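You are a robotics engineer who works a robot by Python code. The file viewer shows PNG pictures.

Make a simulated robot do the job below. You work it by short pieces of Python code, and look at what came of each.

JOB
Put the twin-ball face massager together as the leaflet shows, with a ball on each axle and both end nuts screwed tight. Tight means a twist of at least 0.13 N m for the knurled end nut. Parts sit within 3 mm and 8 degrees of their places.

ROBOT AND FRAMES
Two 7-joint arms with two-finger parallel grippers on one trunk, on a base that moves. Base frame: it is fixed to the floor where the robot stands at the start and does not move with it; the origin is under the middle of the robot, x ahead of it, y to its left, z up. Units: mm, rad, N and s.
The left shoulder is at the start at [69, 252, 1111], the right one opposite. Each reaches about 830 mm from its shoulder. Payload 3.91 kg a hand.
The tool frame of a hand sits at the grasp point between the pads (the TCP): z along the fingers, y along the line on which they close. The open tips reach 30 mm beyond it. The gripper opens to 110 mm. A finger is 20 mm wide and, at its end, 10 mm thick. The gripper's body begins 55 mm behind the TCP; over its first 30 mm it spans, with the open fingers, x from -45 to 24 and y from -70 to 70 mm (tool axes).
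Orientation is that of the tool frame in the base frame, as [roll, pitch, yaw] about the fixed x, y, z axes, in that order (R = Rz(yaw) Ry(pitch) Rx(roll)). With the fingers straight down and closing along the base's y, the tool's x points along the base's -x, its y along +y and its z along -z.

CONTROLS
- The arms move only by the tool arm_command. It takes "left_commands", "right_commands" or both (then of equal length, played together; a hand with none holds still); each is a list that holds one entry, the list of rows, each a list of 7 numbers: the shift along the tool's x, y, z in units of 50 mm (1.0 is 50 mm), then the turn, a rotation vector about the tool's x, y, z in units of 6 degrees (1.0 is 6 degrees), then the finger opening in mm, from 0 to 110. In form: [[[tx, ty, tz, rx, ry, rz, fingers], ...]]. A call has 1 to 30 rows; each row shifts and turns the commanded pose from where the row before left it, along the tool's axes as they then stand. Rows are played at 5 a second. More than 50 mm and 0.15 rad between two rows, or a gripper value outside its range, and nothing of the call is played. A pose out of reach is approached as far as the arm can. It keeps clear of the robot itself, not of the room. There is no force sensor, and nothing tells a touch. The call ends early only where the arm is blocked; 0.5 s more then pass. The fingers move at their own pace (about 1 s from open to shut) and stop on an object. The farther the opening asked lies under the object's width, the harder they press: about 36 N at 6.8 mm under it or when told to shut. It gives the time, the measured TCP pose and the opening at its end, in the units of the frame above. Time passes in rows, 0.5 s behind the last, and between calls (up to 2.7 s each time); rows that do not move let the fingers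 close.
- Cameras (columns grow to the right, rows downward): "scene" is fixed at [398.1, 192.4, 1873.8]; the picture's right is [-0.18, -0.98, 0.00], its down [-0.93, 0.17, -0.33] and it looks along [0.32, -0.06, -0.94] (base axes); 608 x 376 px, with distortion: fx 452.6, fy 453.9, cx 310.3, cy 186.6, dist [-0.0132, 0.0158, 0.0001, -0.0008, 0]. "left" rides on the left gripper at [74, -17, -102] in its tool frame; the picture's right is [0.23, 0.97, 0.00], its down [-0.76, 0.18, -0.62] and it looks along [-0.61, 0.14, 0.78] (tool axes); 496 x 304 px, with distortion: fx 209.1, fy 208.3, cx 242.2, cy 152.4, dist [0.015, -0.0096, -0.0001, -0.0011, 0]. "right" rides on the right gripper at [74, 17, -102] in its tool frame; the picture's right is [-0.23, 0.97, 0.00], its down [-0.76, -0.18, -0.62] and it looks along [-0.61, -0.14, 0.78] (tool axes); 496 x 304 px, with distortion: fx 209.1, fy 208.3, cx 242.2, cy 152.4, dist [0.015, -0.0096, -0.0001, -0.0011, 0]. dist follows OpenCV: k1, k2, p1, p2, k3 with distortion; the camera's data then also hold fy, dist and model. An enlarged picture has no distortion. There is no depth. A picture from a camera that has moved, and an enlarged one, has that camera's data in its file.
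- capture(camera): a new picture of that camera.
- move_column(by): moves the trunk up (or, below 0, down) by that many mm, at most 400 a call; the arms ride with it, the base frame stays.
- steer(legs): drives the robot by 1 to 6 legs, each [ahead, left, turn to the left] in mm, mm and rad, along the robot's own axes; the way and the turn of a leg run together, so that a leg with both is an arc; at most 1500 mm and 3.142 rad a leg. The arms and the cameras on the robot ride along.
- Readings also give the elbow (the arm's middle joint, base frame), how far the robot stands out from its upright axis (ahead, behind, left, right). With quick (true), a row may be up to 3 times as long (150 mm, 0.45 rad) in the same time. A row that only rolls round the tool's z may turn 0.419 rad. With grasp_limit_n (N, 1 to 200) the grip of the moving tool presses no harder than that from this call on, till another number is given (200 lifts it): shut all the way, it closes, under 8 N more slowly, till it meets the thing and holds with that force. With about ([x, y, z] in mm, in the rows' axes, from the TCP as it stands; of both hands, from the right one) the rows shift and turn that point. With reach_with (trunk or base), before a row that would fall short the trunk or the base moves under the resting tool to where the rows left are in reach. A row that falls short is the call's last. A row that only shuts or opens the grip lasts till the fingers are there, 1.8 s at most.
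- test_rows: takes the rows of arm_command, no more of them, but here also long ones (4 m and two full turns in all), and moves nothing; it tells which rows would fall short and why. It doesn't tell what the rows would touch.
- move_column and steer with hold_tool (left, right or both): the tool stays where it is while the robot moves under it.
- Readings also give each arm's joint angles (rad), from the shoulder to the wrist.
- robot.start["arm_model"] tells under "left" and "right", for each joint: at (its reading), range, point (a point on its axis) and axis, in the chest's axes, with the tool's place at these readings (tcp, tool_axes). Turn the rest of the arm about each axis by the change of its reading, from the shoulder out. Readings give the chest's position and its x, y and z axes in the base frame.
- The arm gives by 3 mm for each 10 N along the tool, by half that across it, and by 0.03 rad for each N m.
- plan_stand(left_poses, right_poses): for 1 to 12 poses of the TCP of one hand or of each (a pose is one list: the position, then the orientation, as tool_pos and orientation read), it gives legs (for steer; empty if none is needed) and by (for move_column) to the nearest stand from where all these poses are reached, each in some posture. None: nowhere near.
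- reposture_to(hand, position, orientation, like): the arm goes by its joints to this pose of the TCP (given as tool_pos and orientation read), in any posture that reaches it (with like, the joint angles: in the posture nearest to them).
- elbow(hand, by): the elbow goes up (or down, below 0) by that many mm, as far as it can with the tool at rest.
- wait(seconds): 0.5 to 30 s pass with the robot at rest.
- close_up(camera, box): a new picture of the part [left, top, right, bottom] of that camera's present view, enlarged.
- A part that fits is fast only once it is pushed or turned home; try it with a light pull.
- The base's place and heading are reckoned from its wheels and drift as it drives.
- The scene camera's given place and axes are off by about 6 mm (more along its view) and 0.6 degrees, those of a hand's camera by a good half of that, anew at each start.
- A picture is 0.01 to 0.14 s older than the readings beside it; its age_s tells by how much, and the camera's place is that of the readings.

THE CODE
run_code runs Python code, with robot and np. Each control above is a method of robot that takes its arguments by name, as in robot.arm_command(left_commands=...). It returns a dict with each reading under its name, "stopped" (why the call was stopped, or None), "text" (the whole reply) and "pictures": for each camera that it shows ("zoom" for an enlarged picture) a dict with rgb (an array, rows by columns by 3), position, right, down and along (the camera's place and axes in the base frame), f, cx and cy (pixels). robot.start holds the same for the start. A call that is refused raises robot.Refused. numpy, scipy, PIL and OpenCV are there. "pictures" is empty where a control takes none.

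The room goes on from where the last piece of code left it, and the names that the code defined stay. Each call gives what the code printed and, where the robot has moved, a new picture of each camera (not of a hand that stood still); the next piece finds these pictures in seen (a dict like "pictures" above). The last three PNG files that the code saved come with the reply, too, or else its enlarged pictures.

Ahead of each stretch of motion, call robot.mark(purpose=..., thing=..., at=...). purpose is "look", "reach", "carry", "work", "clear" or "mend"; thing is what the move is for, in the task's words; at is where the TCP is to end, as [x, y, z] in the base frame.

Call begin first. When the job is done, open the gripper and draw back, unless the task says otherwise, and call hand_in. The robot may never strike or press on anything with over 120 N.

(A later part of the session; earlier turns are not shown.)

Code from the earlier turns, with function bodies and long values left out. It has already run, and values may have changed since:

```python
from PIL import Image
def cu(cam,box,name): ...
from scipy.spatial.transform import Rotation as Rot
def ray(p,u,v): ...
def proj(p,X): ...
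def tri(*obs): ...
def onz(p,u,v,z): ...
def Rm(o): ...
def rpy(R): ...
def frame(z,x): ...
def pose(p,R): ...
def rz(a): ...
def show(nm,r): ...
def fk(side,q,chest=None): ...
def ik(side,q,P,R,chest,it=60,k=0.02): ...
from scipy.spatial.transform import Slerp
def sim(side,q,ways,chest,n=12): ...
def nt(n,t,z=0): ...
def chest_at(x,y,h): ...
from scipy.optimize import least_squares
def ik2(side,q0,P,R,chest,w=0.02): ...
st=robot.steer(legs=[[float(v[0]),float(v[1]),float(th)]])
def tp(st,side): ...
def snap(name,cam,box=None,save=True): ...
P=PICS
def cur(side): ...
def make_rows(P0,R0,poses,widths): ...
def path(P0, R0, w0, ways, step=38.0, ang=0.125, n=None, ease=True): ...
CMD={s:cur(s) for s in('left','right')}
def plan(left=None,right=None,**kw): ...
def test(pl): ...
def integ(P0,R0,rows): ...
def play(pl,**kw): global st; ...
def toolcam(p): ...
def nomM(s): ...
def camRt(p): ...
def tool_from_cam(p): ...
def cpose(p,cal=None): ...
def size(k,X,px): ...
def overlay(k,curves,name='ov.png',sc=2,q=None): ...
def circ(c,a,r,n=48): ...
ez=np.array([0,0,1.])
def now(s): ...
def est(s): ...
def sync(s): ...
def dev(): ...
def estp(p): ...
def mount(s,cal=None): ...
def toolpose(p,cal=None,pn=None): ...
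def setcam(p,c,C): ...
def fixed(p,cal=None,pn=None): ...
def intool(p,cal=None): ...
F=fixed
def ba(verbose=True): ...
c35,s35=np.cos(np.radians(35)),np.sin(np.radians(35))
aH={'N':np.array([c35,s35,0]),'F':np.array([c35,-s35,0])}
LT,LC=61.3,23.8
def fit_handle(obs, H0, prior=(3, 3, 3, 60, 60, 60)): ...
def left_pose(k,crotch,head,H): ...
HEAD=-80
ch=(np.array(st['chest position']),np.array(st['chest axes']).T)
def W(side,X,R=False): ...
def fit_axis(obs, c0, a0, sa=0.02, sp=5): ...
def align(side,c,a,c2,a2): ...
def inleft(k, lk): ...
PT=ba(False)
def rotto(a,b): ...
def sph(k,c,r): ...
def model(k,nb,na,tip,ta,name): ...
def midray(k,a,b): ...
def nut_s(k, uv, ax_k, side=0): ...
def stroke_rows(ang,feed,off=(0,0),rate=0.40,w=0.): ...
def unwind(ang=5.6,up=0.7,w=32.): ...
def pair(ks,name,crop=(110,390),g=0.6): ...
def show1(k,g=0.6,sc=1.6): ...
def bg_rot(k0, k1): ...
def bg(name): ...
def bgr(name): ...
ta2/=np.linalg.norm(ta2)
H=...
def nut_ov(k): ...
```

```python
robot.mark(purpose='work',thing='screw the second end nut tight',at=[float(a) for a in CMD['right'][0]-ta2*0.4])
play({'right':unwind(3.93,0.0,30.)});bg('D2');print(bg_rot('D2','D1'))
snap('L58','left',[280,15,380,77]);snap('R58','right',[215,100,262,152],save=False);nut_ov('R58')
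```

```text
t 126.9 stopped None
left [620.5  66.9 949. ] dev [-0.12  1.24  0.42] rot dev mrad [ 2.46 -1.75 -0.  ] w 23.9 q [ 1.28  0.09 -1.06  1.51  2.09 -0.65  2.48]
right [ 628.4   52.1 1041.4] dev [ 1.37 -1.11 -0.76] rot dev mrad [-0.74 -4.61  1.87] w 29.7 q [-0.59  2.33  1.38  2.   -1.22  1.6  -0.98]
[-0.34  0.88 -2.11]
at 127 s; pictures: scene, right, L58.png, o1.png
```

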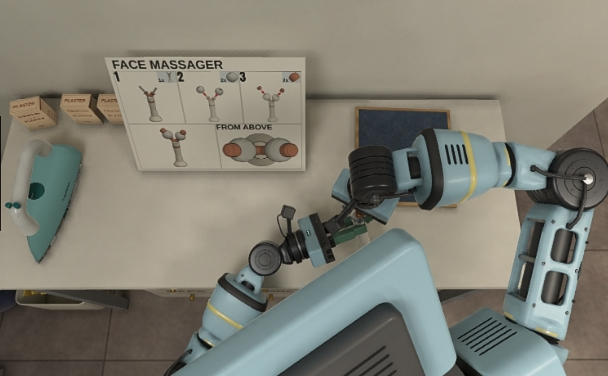

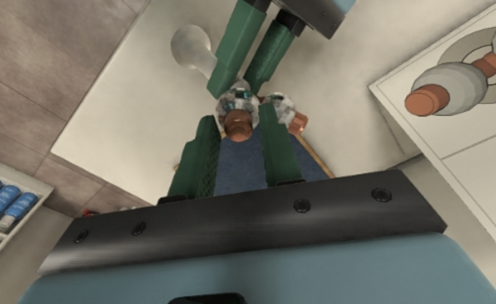

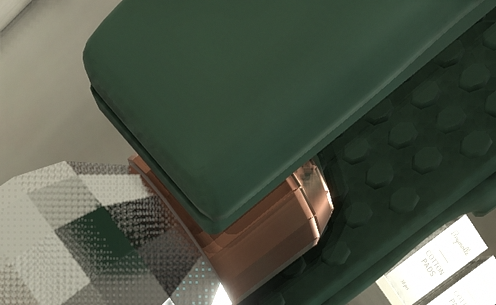

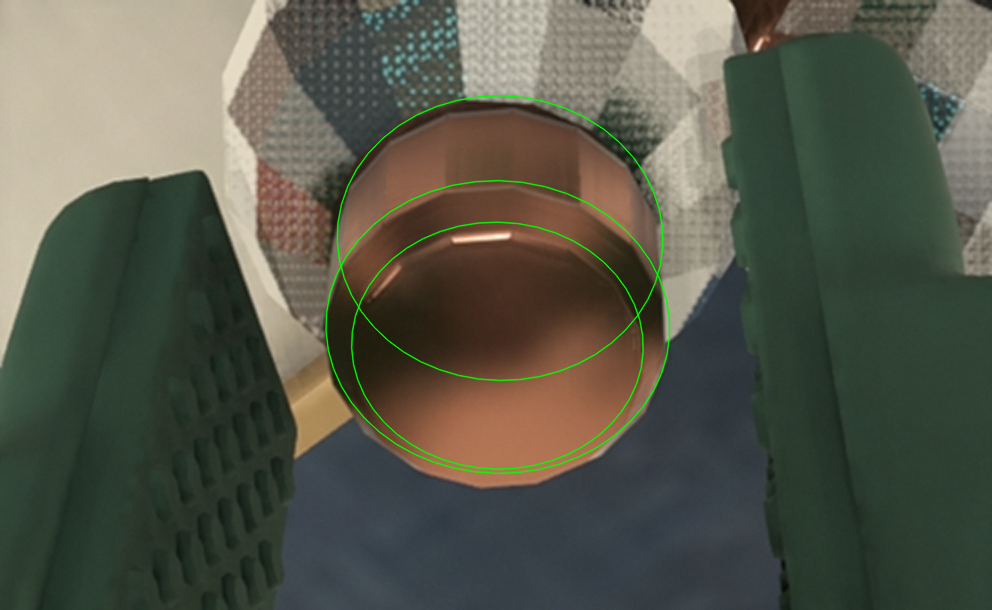

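```python
play({'right':[[0,0,-0.9/50,0,0,0,26.],[0,0,0,0,0,0,0.]]},grasp_limit_n=22)
bg('D3');snap('R59z','right',[215,100,262,152],save=False)
play({'right':stroke_rows(2.55,0.35,rate=0.33)});dev()
bg('D4');print(bg_rot('D2','D3'),bg_rot('D2','D4'))
snap('R60z','right',[215,100,262,152],save=False);snap('L60','left',[280,15,380,77]);pair(['R59z','R60z'],'cmp.png')
```

```text
t 127.9 stopped None
left [620.4  66.8 949. ] dev [-0.22  1.14  0.42] rot dev mrad [ 2.46 -1.75 -0.  ] w 23.9 q [ 1.28  0.09 -1.06  1.51  2.09 -0.65  2.48]
right [ 625.9   52.5 1042.3] dev [-1.14 -0.73 -0.76] rot dev mrad [-1.38 -5.39 -3.13] w 18.4 q [-0.59  2.33  1.38  2.   -1.22  1.6  -0.97]
t 130.0 stopped None
left [619.8  67.3 948.9] dev [-0.82  1.64  0.32] rot dev mrad [ 0.04 -5.61 -6.93] w 23.9 q [ 1.27  0.09 -1.05  1.51  2.1  -0.66  2.46]
right [ 627.    51.4 1043.2] dev [-0.04 -1.82  0.49] rot dev mrad [-5.22 -9.02 -5.09] w 18.2 q [-0.37  2.39  1.1   2.   -1.11  1.44  1.51]
left est [619.5   67.37 948.2 ] dev [-1.12  1.72 -0.38] [ 0.26 -5.23 -7.14]
right est [ 627.12   52.22 1042.58] dev [ 0.08 -1.   -0.14] [-5.47 -8.2  -5.82]
[-0.04 -0.15 -0.27] [-1.54 -4.26 -6.17]
at 130 s; pictures: scene, right, L60.png, cmp.png
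```

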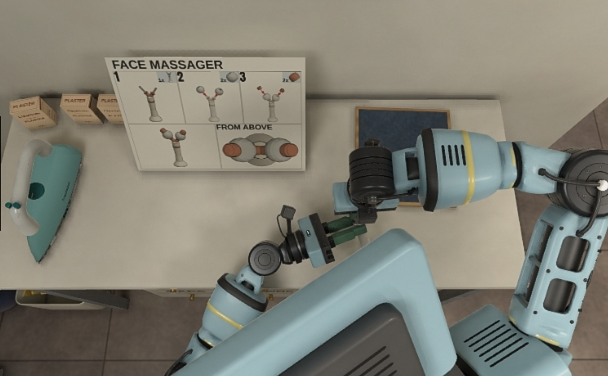

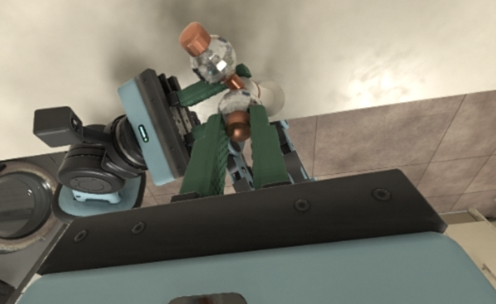

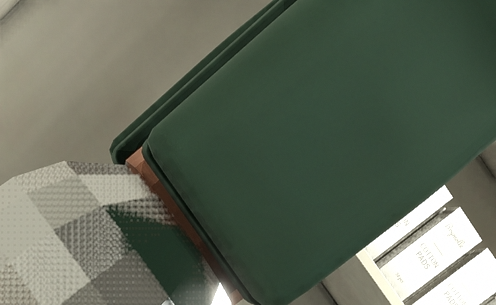

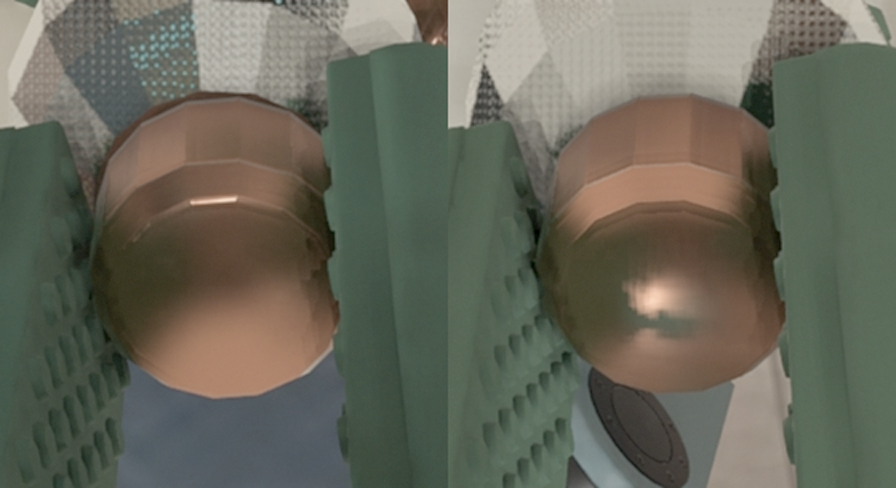

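```python
play({'right':stroke_rows(0.4,0.0,rate=0.135)});dev()
bg('D5');print(bg_rot('D2','D5'))
snap('R61z','right',[215,100,262,152],save=False);snap('L61','left',[150,0,380,140]);pair(['R60z','R61z'],'cmp.png')
```

```text
t 131.1 stopped None
left [620.3  67.3 948.3] dev [-0.32  1.64 -0.28] rot dev mrad [-0.05  0.63 -5.46] w 23.9 q [ 1.27  0.09 -1.05  1.5   2.1  -0.66  2.46]
right [ 627.5   51.7 1043.1] dev [ 0.46 -1.52  0.39] rot dev mrad [-8.83  1.   -2.2 ] w 18.3 q [-0.34  2.4   1.05  1.99 -1.09  1.41  1.88]
left est [620.4   66.92 948.2 ] dev [-0.22  1.26 -0.38] [ 0.23  0.63 -6.29]
right est [ 627.38   52.58 1042.83] dev [ 0.34 -0.64  0.11] [-7.6   1.91 -2.67]
[-1.81 -0.77 -5.23]
at 131 s; pictures: scene, right, L61.png, cmp.png
```

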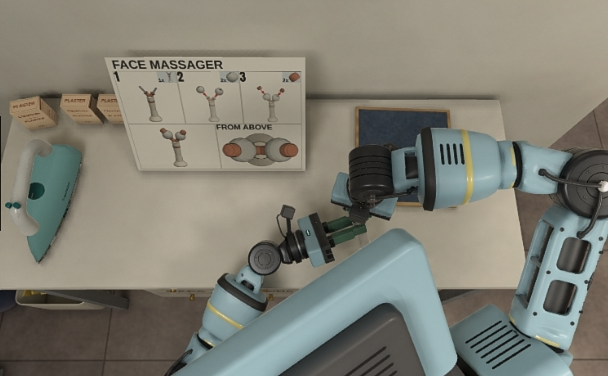

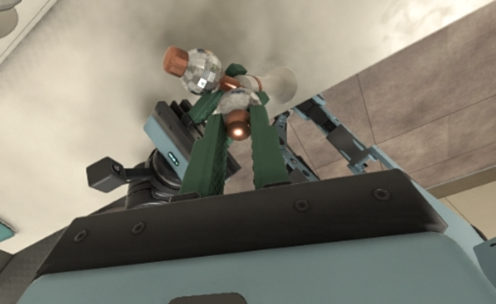

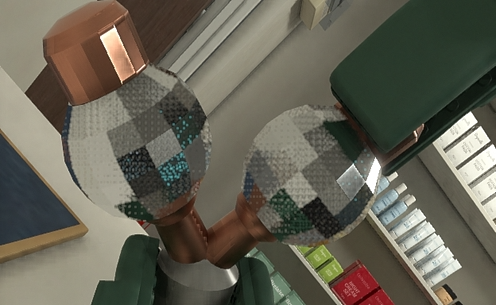

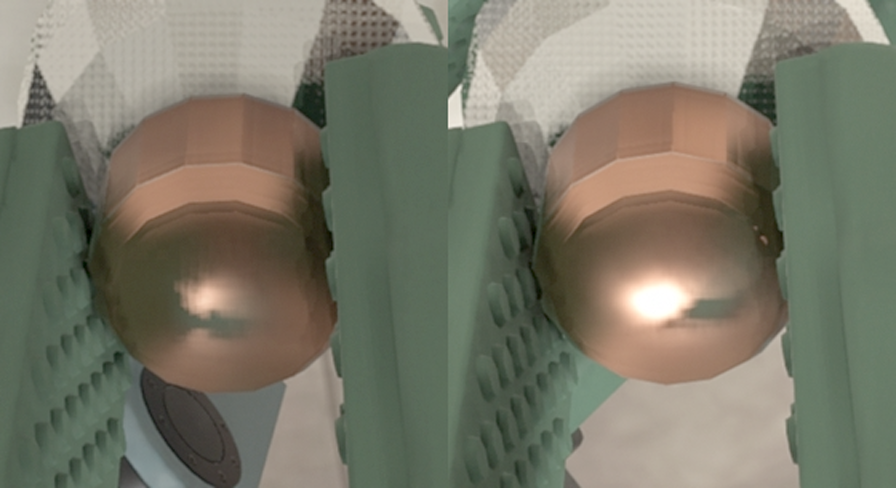

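```python
sync('right');p,R=CMD['right']
park=p+np.array([35,-110,60]);Rp=rz(12)@R
rr=[[0,0,0,0,0,0,36.]]+path(p,R,36,[(p+ta2*30,R,48),(park,Rp,60)],step=30)
test({'right':rr})
robot.mark(purpose='clear',thing='second end nut',at=[float(a) for a in park])
play({'right':rr});dev();bg('D6');print(bg_rot('D6','D5'),bg_rot('D6','D4'))
snap('L62','left',[150,0,380,140]);
print(proj(F(snap('R62','right',save=False)),W('left',H[0])))
```

```text
{'right': 7} every row is in reach
t 133.5 stopped None
left [619.7  66.6 949.2] dev [-0.92  0.94  0.62] rot dev mrad [ 1.33  0.   -1.82] w 23.9 q [ 1.28  0.09 -1.06  1.51  2.09 -0.65  2.48]
right [ 662.7  -59.5 1103.2] dev [ 0.32 -2.08  0.37] rot dev mrad [ 1.74 -6.08  5.08] w 59.5 q [-0.21  2.13  1.06  1.91 -1.11  1.68  1.41]
left est [619.54  66.17 949.08] dev [-1.08  0.51  0.5 ] [ 1.16  0.45 -1.44]
right est [ 662.64  -59.15 1102.72] dev [ 0.27 -1.73 -0.11] [ 2.26 -5.28  4.37]
[-1.75 -0.61 -5.04] [-1.48 -4.1  -5.98]
[181.9  134.02]
at 133 s; pictures: scene, right, L62.png
```

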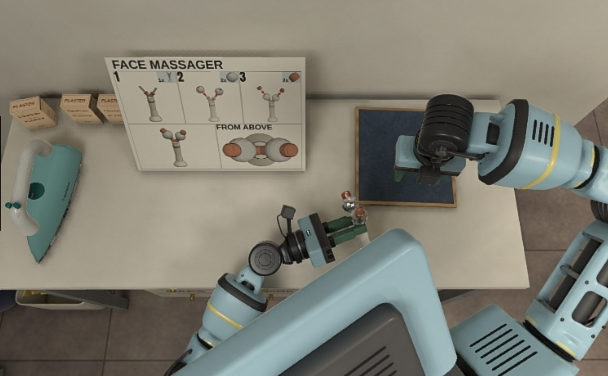

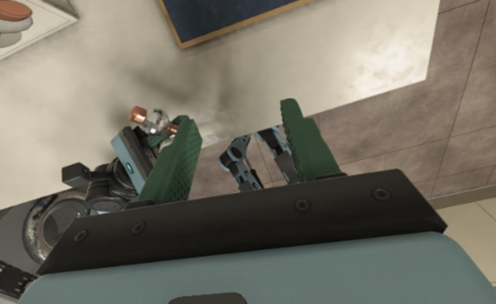

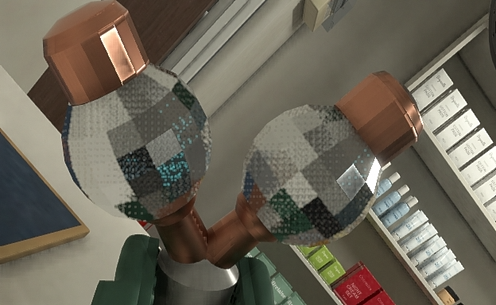

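```python
rim=onz(F('z2'),92,181,867.0);mt=(PT['tipN']+PT['tipF'])/2
axw=np.array([-.15,-.982,-.113]);axw/=np.linalg.norm(axw)
LF=(mt-rim)@axw-LT*c35;print('crotch above foot',LF)
snap('R62f','right',[165,105,245,160]);snap('S62','scene',[325,180,385,255],save=False)
ft=W('left',H[0]+H[1]@[-LF,0,0]);hx=W('left',H[1][:,0],True);print(ft,hx)
overlay('R62f',[circ(ft,hx,24),circ(ft+hx*5,hx,24),circ(ft+hx*23,hx,13)],'o1.png')
Image.fromarray(P['R62f']['rgb']).save('R62f.png')
```

```text
crotch above foot 107.71724987144106
[567.85  33.25 870.42] [0.56 0.15 0.82]
at 133 s; pictures: o1.png, R62f.png
```

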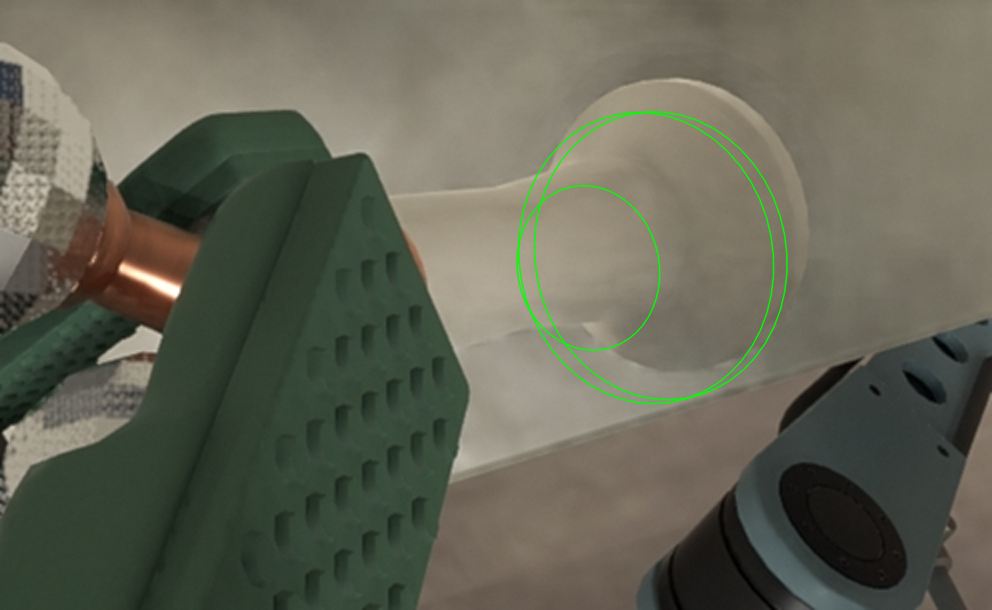

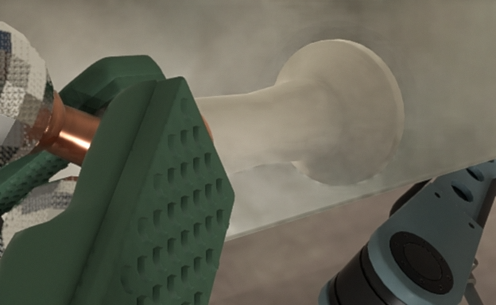

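```python
qL=intool('L62')
def ballc(k,q,pts):
    ds=np.array([ray(q,*p)[1] for p in pts]);s=least_squares(lambda x:ds@(x[:3]/np.linalg.norm(x[:3]))-x[3],np.r_[ds.mean(0),.98]);d=s.x[:3]/np.linalg.norm(s.x[:3]);return proj(q,q['position']+d*100),17.8/np.sqrt(1-s.x[3]**2)
cF=ballc('L62',qL,[(63,140),(75,180),(105,212),(175,75),(207,110),(213,145),(205,178)]);cN=ballc('L62',qL,[(243,175),(250,145),(275,115),(310,104),(300,245),(345,235),(375,200),(260,220)])
print(cF,cN,[np.linalg.norm(H[0]+H[1]@aH[k]*38.7-qL['position']) for k in'FN'])
qR=inleft('R62f','L62')
H2=fit_handle([(qL,aH['F']*38.7,cF[0],.4),(qL,aH['N']*38.7,cN[0],.4),(qR,np.array([-LF,0,0]),(336,112.5),.7),(inleft('R49','L49'),aH['N']*(LT-22.8),(246,97.5),1.2)],H,prior=(.7,.4,.8,40,60,15))
ft=W('left',H2[0]+H2[1]@[-LF,0,0]);hx=W('left',H2[1][:,0],True);print(ft,hx)
overlay('R62f',[circ(ft,hx,24),circ(ft+hx*5,hx,24),circ(ft+hx*23,hx,13),circ(ft+hx*54,hx,11.3),circ(ft+hx*90,hx,12.7)],'o1.png')
overlay('S62',[circ(ft,hx,24),circ(ft+hx*23,hx,13),circ(ft+hx*54,hx,11.3)]+[sph('S62',W('left',H2[0]+H2[1]@aH[k]*38.7),18) for k in'NF'],'o2.png')
```

```text
(array([139.6 , 146.22]), np.float64(119.77340557531467)) (array([310.52, 176.58]), np.float64(130.64208934126788)) [np.float64(120.92654623626073), np.float64(129.90062365890836)]
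res [ 0.9 -0.9 -0.9  1.   0.7  0.9 -0.2  0.8 -0.1  0.3 -0.5 -0.3  1.1  0.9  1.1]
crotch [ 9.7   0.02 18.1 ] rot deg [7.49 2.48 0.38] tips [array([59.73, 35.35, 20.54]), array([ 59.99, -34.37,  11.37])]
[570.65  27.89 870.03] [0.53 0.21 0.82]
at 133 s; pictures: o1.png, o2.png
```

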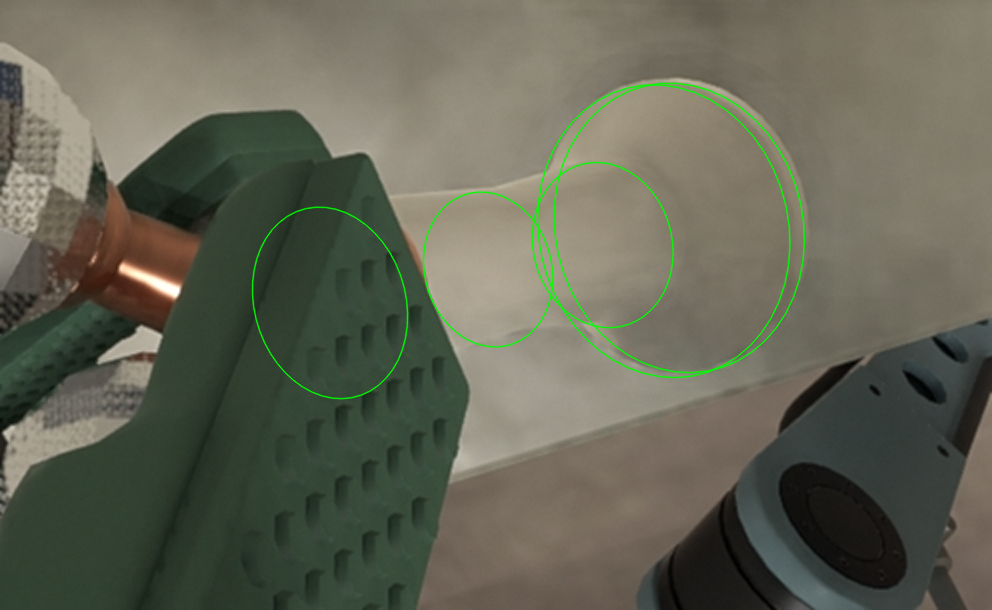

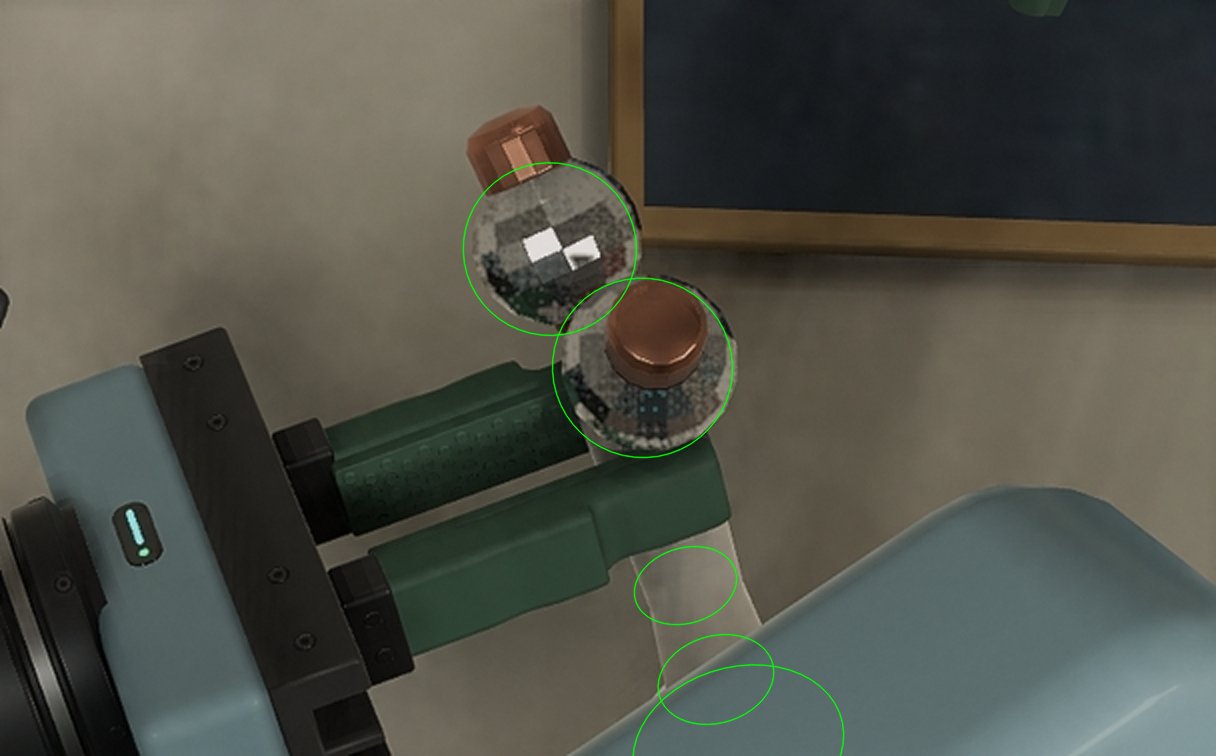

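```python
H=H2
Ft=frame(H[1][:,0],[0,0,1]);Fw=frame(ez,[np.cos(np.radians(HEAD)),np.sin(np.radians(HEAD)),0]);RS=Fw@Ft.T
foot=nt(618,178,819.5)
pS=foot+ez*LF-RS@H[0];print(foot,pS,proj(F('R62'),foot),proj(F('S0'),foot))
sync('left');pL,RL=CMD['left'];sl=Slerp([0,1],Rot.from_matrix([RL,RS]))
pl=plan(left=[(pS+ez*22+(pL-pS)*[.2,.2,0],sl(.85).as_matrix(),0),(pS+ez*5,RS,0)],step=12,ang=0.11)
for r in pl['left']:r[6]=0.
r=test(pl);a=CMD['left'];qL_=np.array(st['left_joint angles'])
for r1 in pl['left']:
    a=integ(*a,[r1]);qL_,e,_,pts=ik('left',qL_,*a,ch,it=8,k=0.005);print(round(min(x[2] for x in circ(a[0]+a[1]@(H[0]+H[1]@[-LF,0,0]),a[1]@H[1][:,0],24)),1),pts[3].round(),pts[5].round())
if 'every row' in r['text']:
    robot.mark(purpose='carry',thing='finished massager, to stand on its foot',at=[float(x) for x in pS])
    play(pl);dev();print(st['left_elbow'])
    u,v=proj(F('R62'),foot);snap('R63','right',[u-45,v-30,u+45,v+30]);bg('E0')
    ft=W('left',H[0]+H[1]@[-LF,0,0]);hx=W('left',H[1][:,0],True);print(ft,hx*100)
    overlay('R63',[circ(ft,hx,24),circ(ft+hx*23,hx,13)],'o1.png');snap('R63w','right')
```

```text
[639.8   65.15 819.5 ] [636.51  83.35 918.3 ] [186.61  92.84] [344.19 232.71]
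{'left': 8} every row is in reach
854.3 [355. 448. 882.] [589. 255. 935.]
850.8 [357. 449. 884.] [592. 258. 938.]
847.5 [358. 450. 886.] [595. 260. 941.]
844.6 [359. 451. 887.] [598. 263. 943.]
842.0 [360. 451. 888.] [600. 265. 944.]
839.5 [360. 452. 889.] [601. 267. 944.]
830.8 [358. 450. 886.] [603. 269. 937.]
824.5 [356. 449. 883.] [604. 270. 931.]
t 135.4 stopped None
left [635.5  82.3 922.6] dev [-1.01 -1.05 -0.7 ] rot dev mrad [ 1.36 -0.57  4.45] w 23.9 q [ 1.28  0.09 -1.01  1.45  1.94 -0.76  1.97]
right [ 660.9  -59.1 1103.8] dev [-1.48 -1.68  0.97] rot dev mrad [ 1.74 -6.08  3.08] w 59.5 q [-0.21  2.13  1.06  1.91 -1.11  1.68  1.41]
left est [635.66  83.   922.42] dev [-0.85 -0.35 -0.88] [0.47 0.39 1.57]
right est [ 661.04  -58.89 1103.64] dev [-1.34 -1.47  0.82] [ 1.63 -4.61  1.48]
[358.2, 445.8, 883.0]
[638.93  64.85 823.61] [  0.04  -0.05 100.  ]
at 135 s; pictures: scene, left, R63.png, o1.png, R63w.png
```

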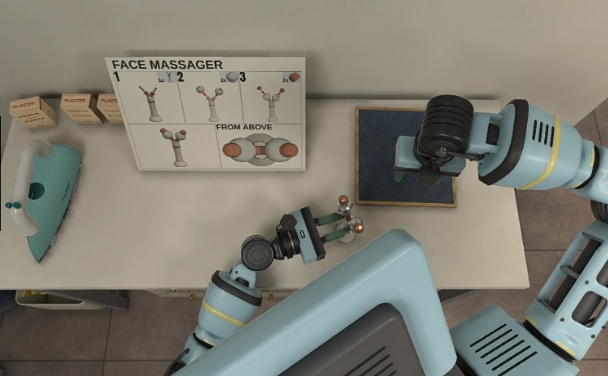

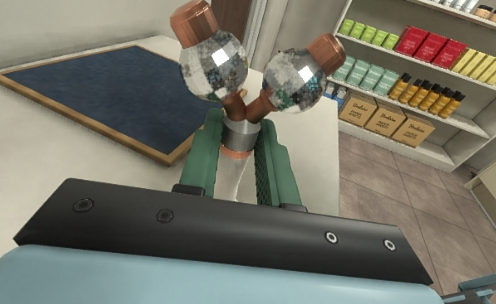

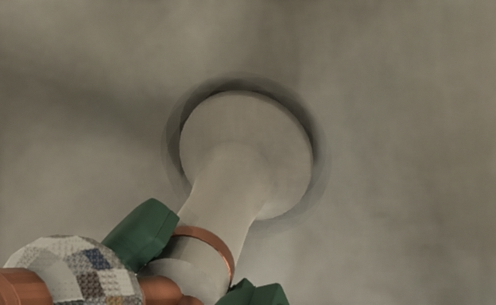

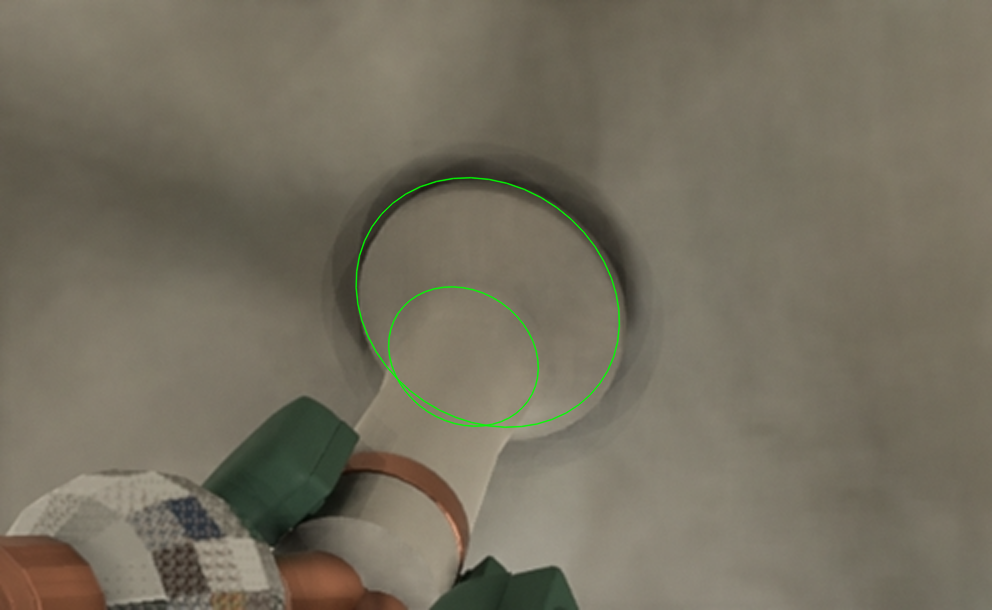

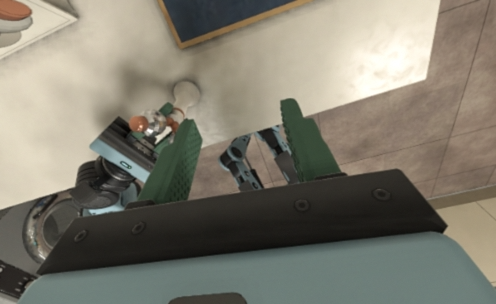

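```python
sync('left');pL,RL=CMD['left']
robot.mark(purpose='carry',thing='finished massager, to stand on its foot',at=[float(x) for x in pL-ez*5.5])
play({'left':make_rows(pL,RL,[(pL-ez*d,RL) for d in(2.5,4.3,5.8)],[0]*3)});dev()
snap('R64','right',[u-45,v-30,u+45,v+30]);snap('L64','left',[150,0,380,200])
ft=W('left',H[0]+H[1]@[-LF,0,0]);print(ft)
pair(['R63','R64'],'cmp.png',crop=(120,380),g=0.9)
```

```text
t 136.3 stopped None
left [634.8  83.9 920.4] dev [-0.86  0.9   3.78] rot dev mrad [-3.34 -3.96 -2.15] w 23.9 q [ 1.27  0.08 -1.    1.44  1.95 -0.76  1.96]
right [ 660.5  -58.9 1103.9] dev [-1.88 -1.48  1.07] rot dev mrad [ 1.74 -6.08  3.08] w 59.5 q [-0.21  2.13  1.06  1.91 -1.11  1.68  1.41]
left est [634.83  83.88 919.66] dev [-0.83  0.88  3.04] [-3.06 -3.18 -2.13]
right est [ 660.65  -58.7  1103.73] dev [-1.73 -1.29  0.9 ] [ 1.48 -4.73  1.51]
[638.38  65.41 820.92]
at 136 s; pictures: scene, R64.png, L64.png, cmp.png
```

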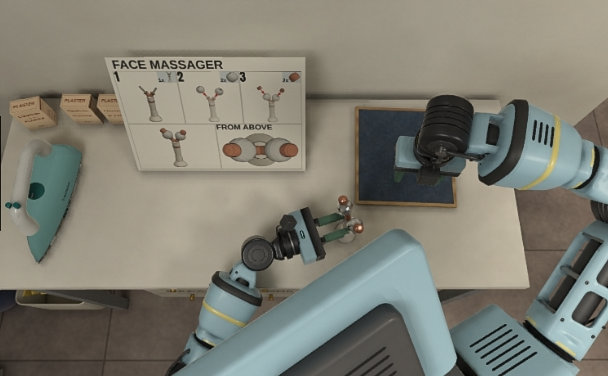

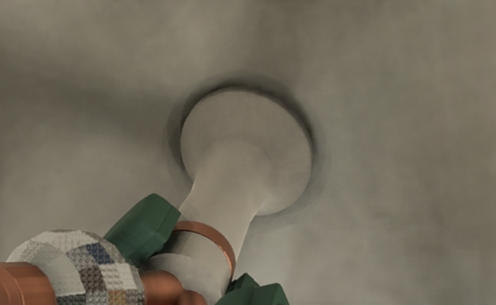

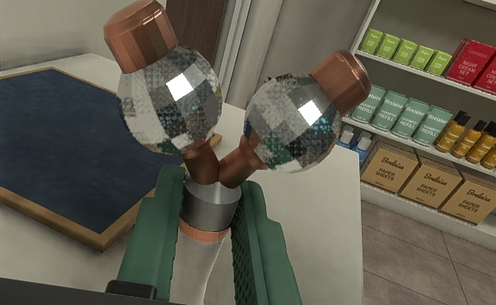

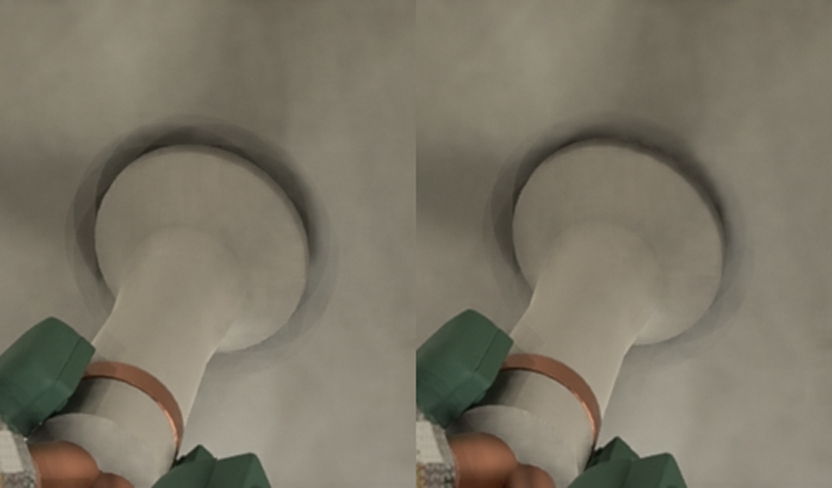

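```python
pL,RL=CMD['left'];p1=pL+ez*2.2;zb=RL[:,2]*[1,1,0];zb/=np.linalg.norm(zb)
end=p1-zb*115+ez*45
rows=make_rows(pL,RL,[(p1,RL),(p1,RL),(p1,RL)],[0,36,54])+path(p1,RL,54,[(p1-zb*55,RL,60),(end,RL,70)],step=28)
r=test({'left':rows})
if 'every row' in r['text']:
    robot.mark(purpose='clear',thing='finished massager',at=[float(x) for x in end])
    play({'left':rows});dev()
    snap('S65','scene',[310,180,390,255]);snap('R65','right',[100,70,220,160])
    uu,vv=proj(F(snap('L65w','left',save=False)),foot+ez*110);print(uu,vv);snap('L65','left',[max(uu-70,0),max(vv-50,0),uu+70,vv+60])
```

```text
{'left': 9} every row is in reach
t 139.6 stopped None
left [616.8 196.5 965.6] dev [1.29 0.28 1.78] rot dev mrad [ 3.32 -1.79 -2.16] w 69.8 q [ 1.29  0.35 -0.89  1.65  2.06 -0.88  2.04]
right [ 660.8  -59.  1103.8] dev [-1.58 -1.58  0.97] rot dev mrad [ 1.74 -6.08  3.08] w 59.5 q [-0.21  2.13  1.06  1.91 -1.11  1.68  1.41]
left est [616.71 197.13 965.4 ] dev [1.2  0.91 1.59] [ 2.84 -1.51 -1.84]
right est [ 660.94  -58.75 1103.64] dev [-1.44 -1.34  0.81] [ 1.48 -4.62  1.52]
234.95148928241858 100.09568991231497
at 140 s; pictures: scene, left, S65.png, R65.png, L65.png
```

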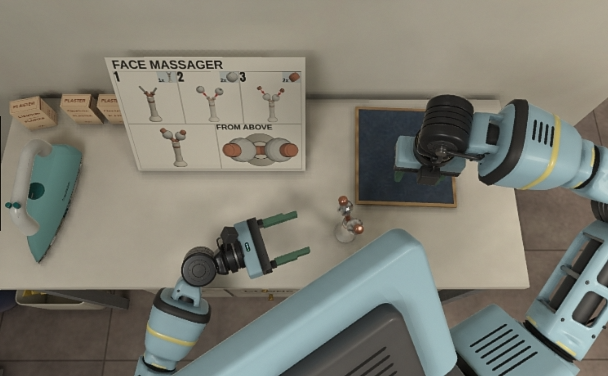

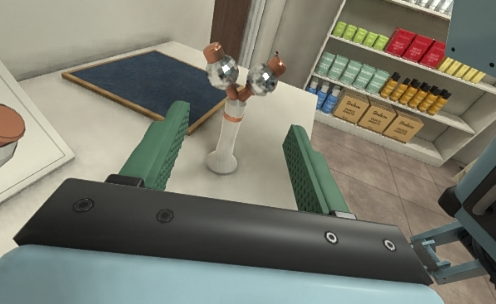

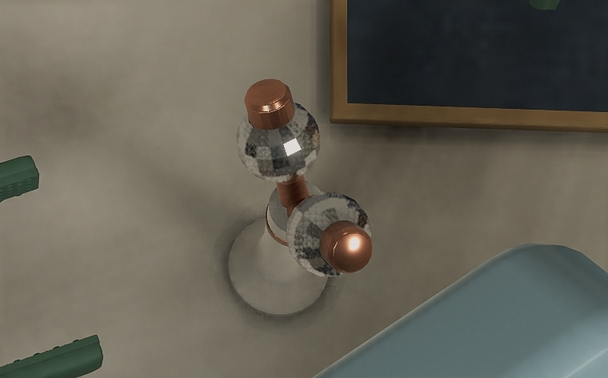

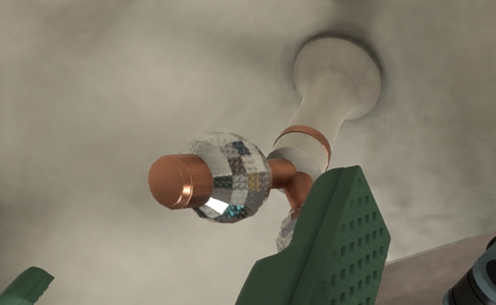

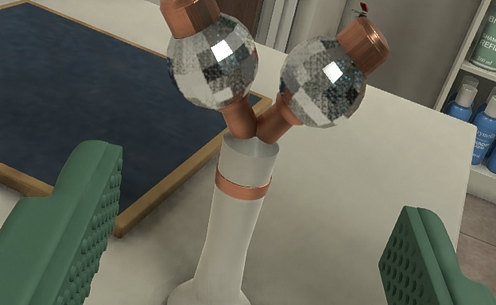

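Request:
hand_in()

```text
Handed in.
```

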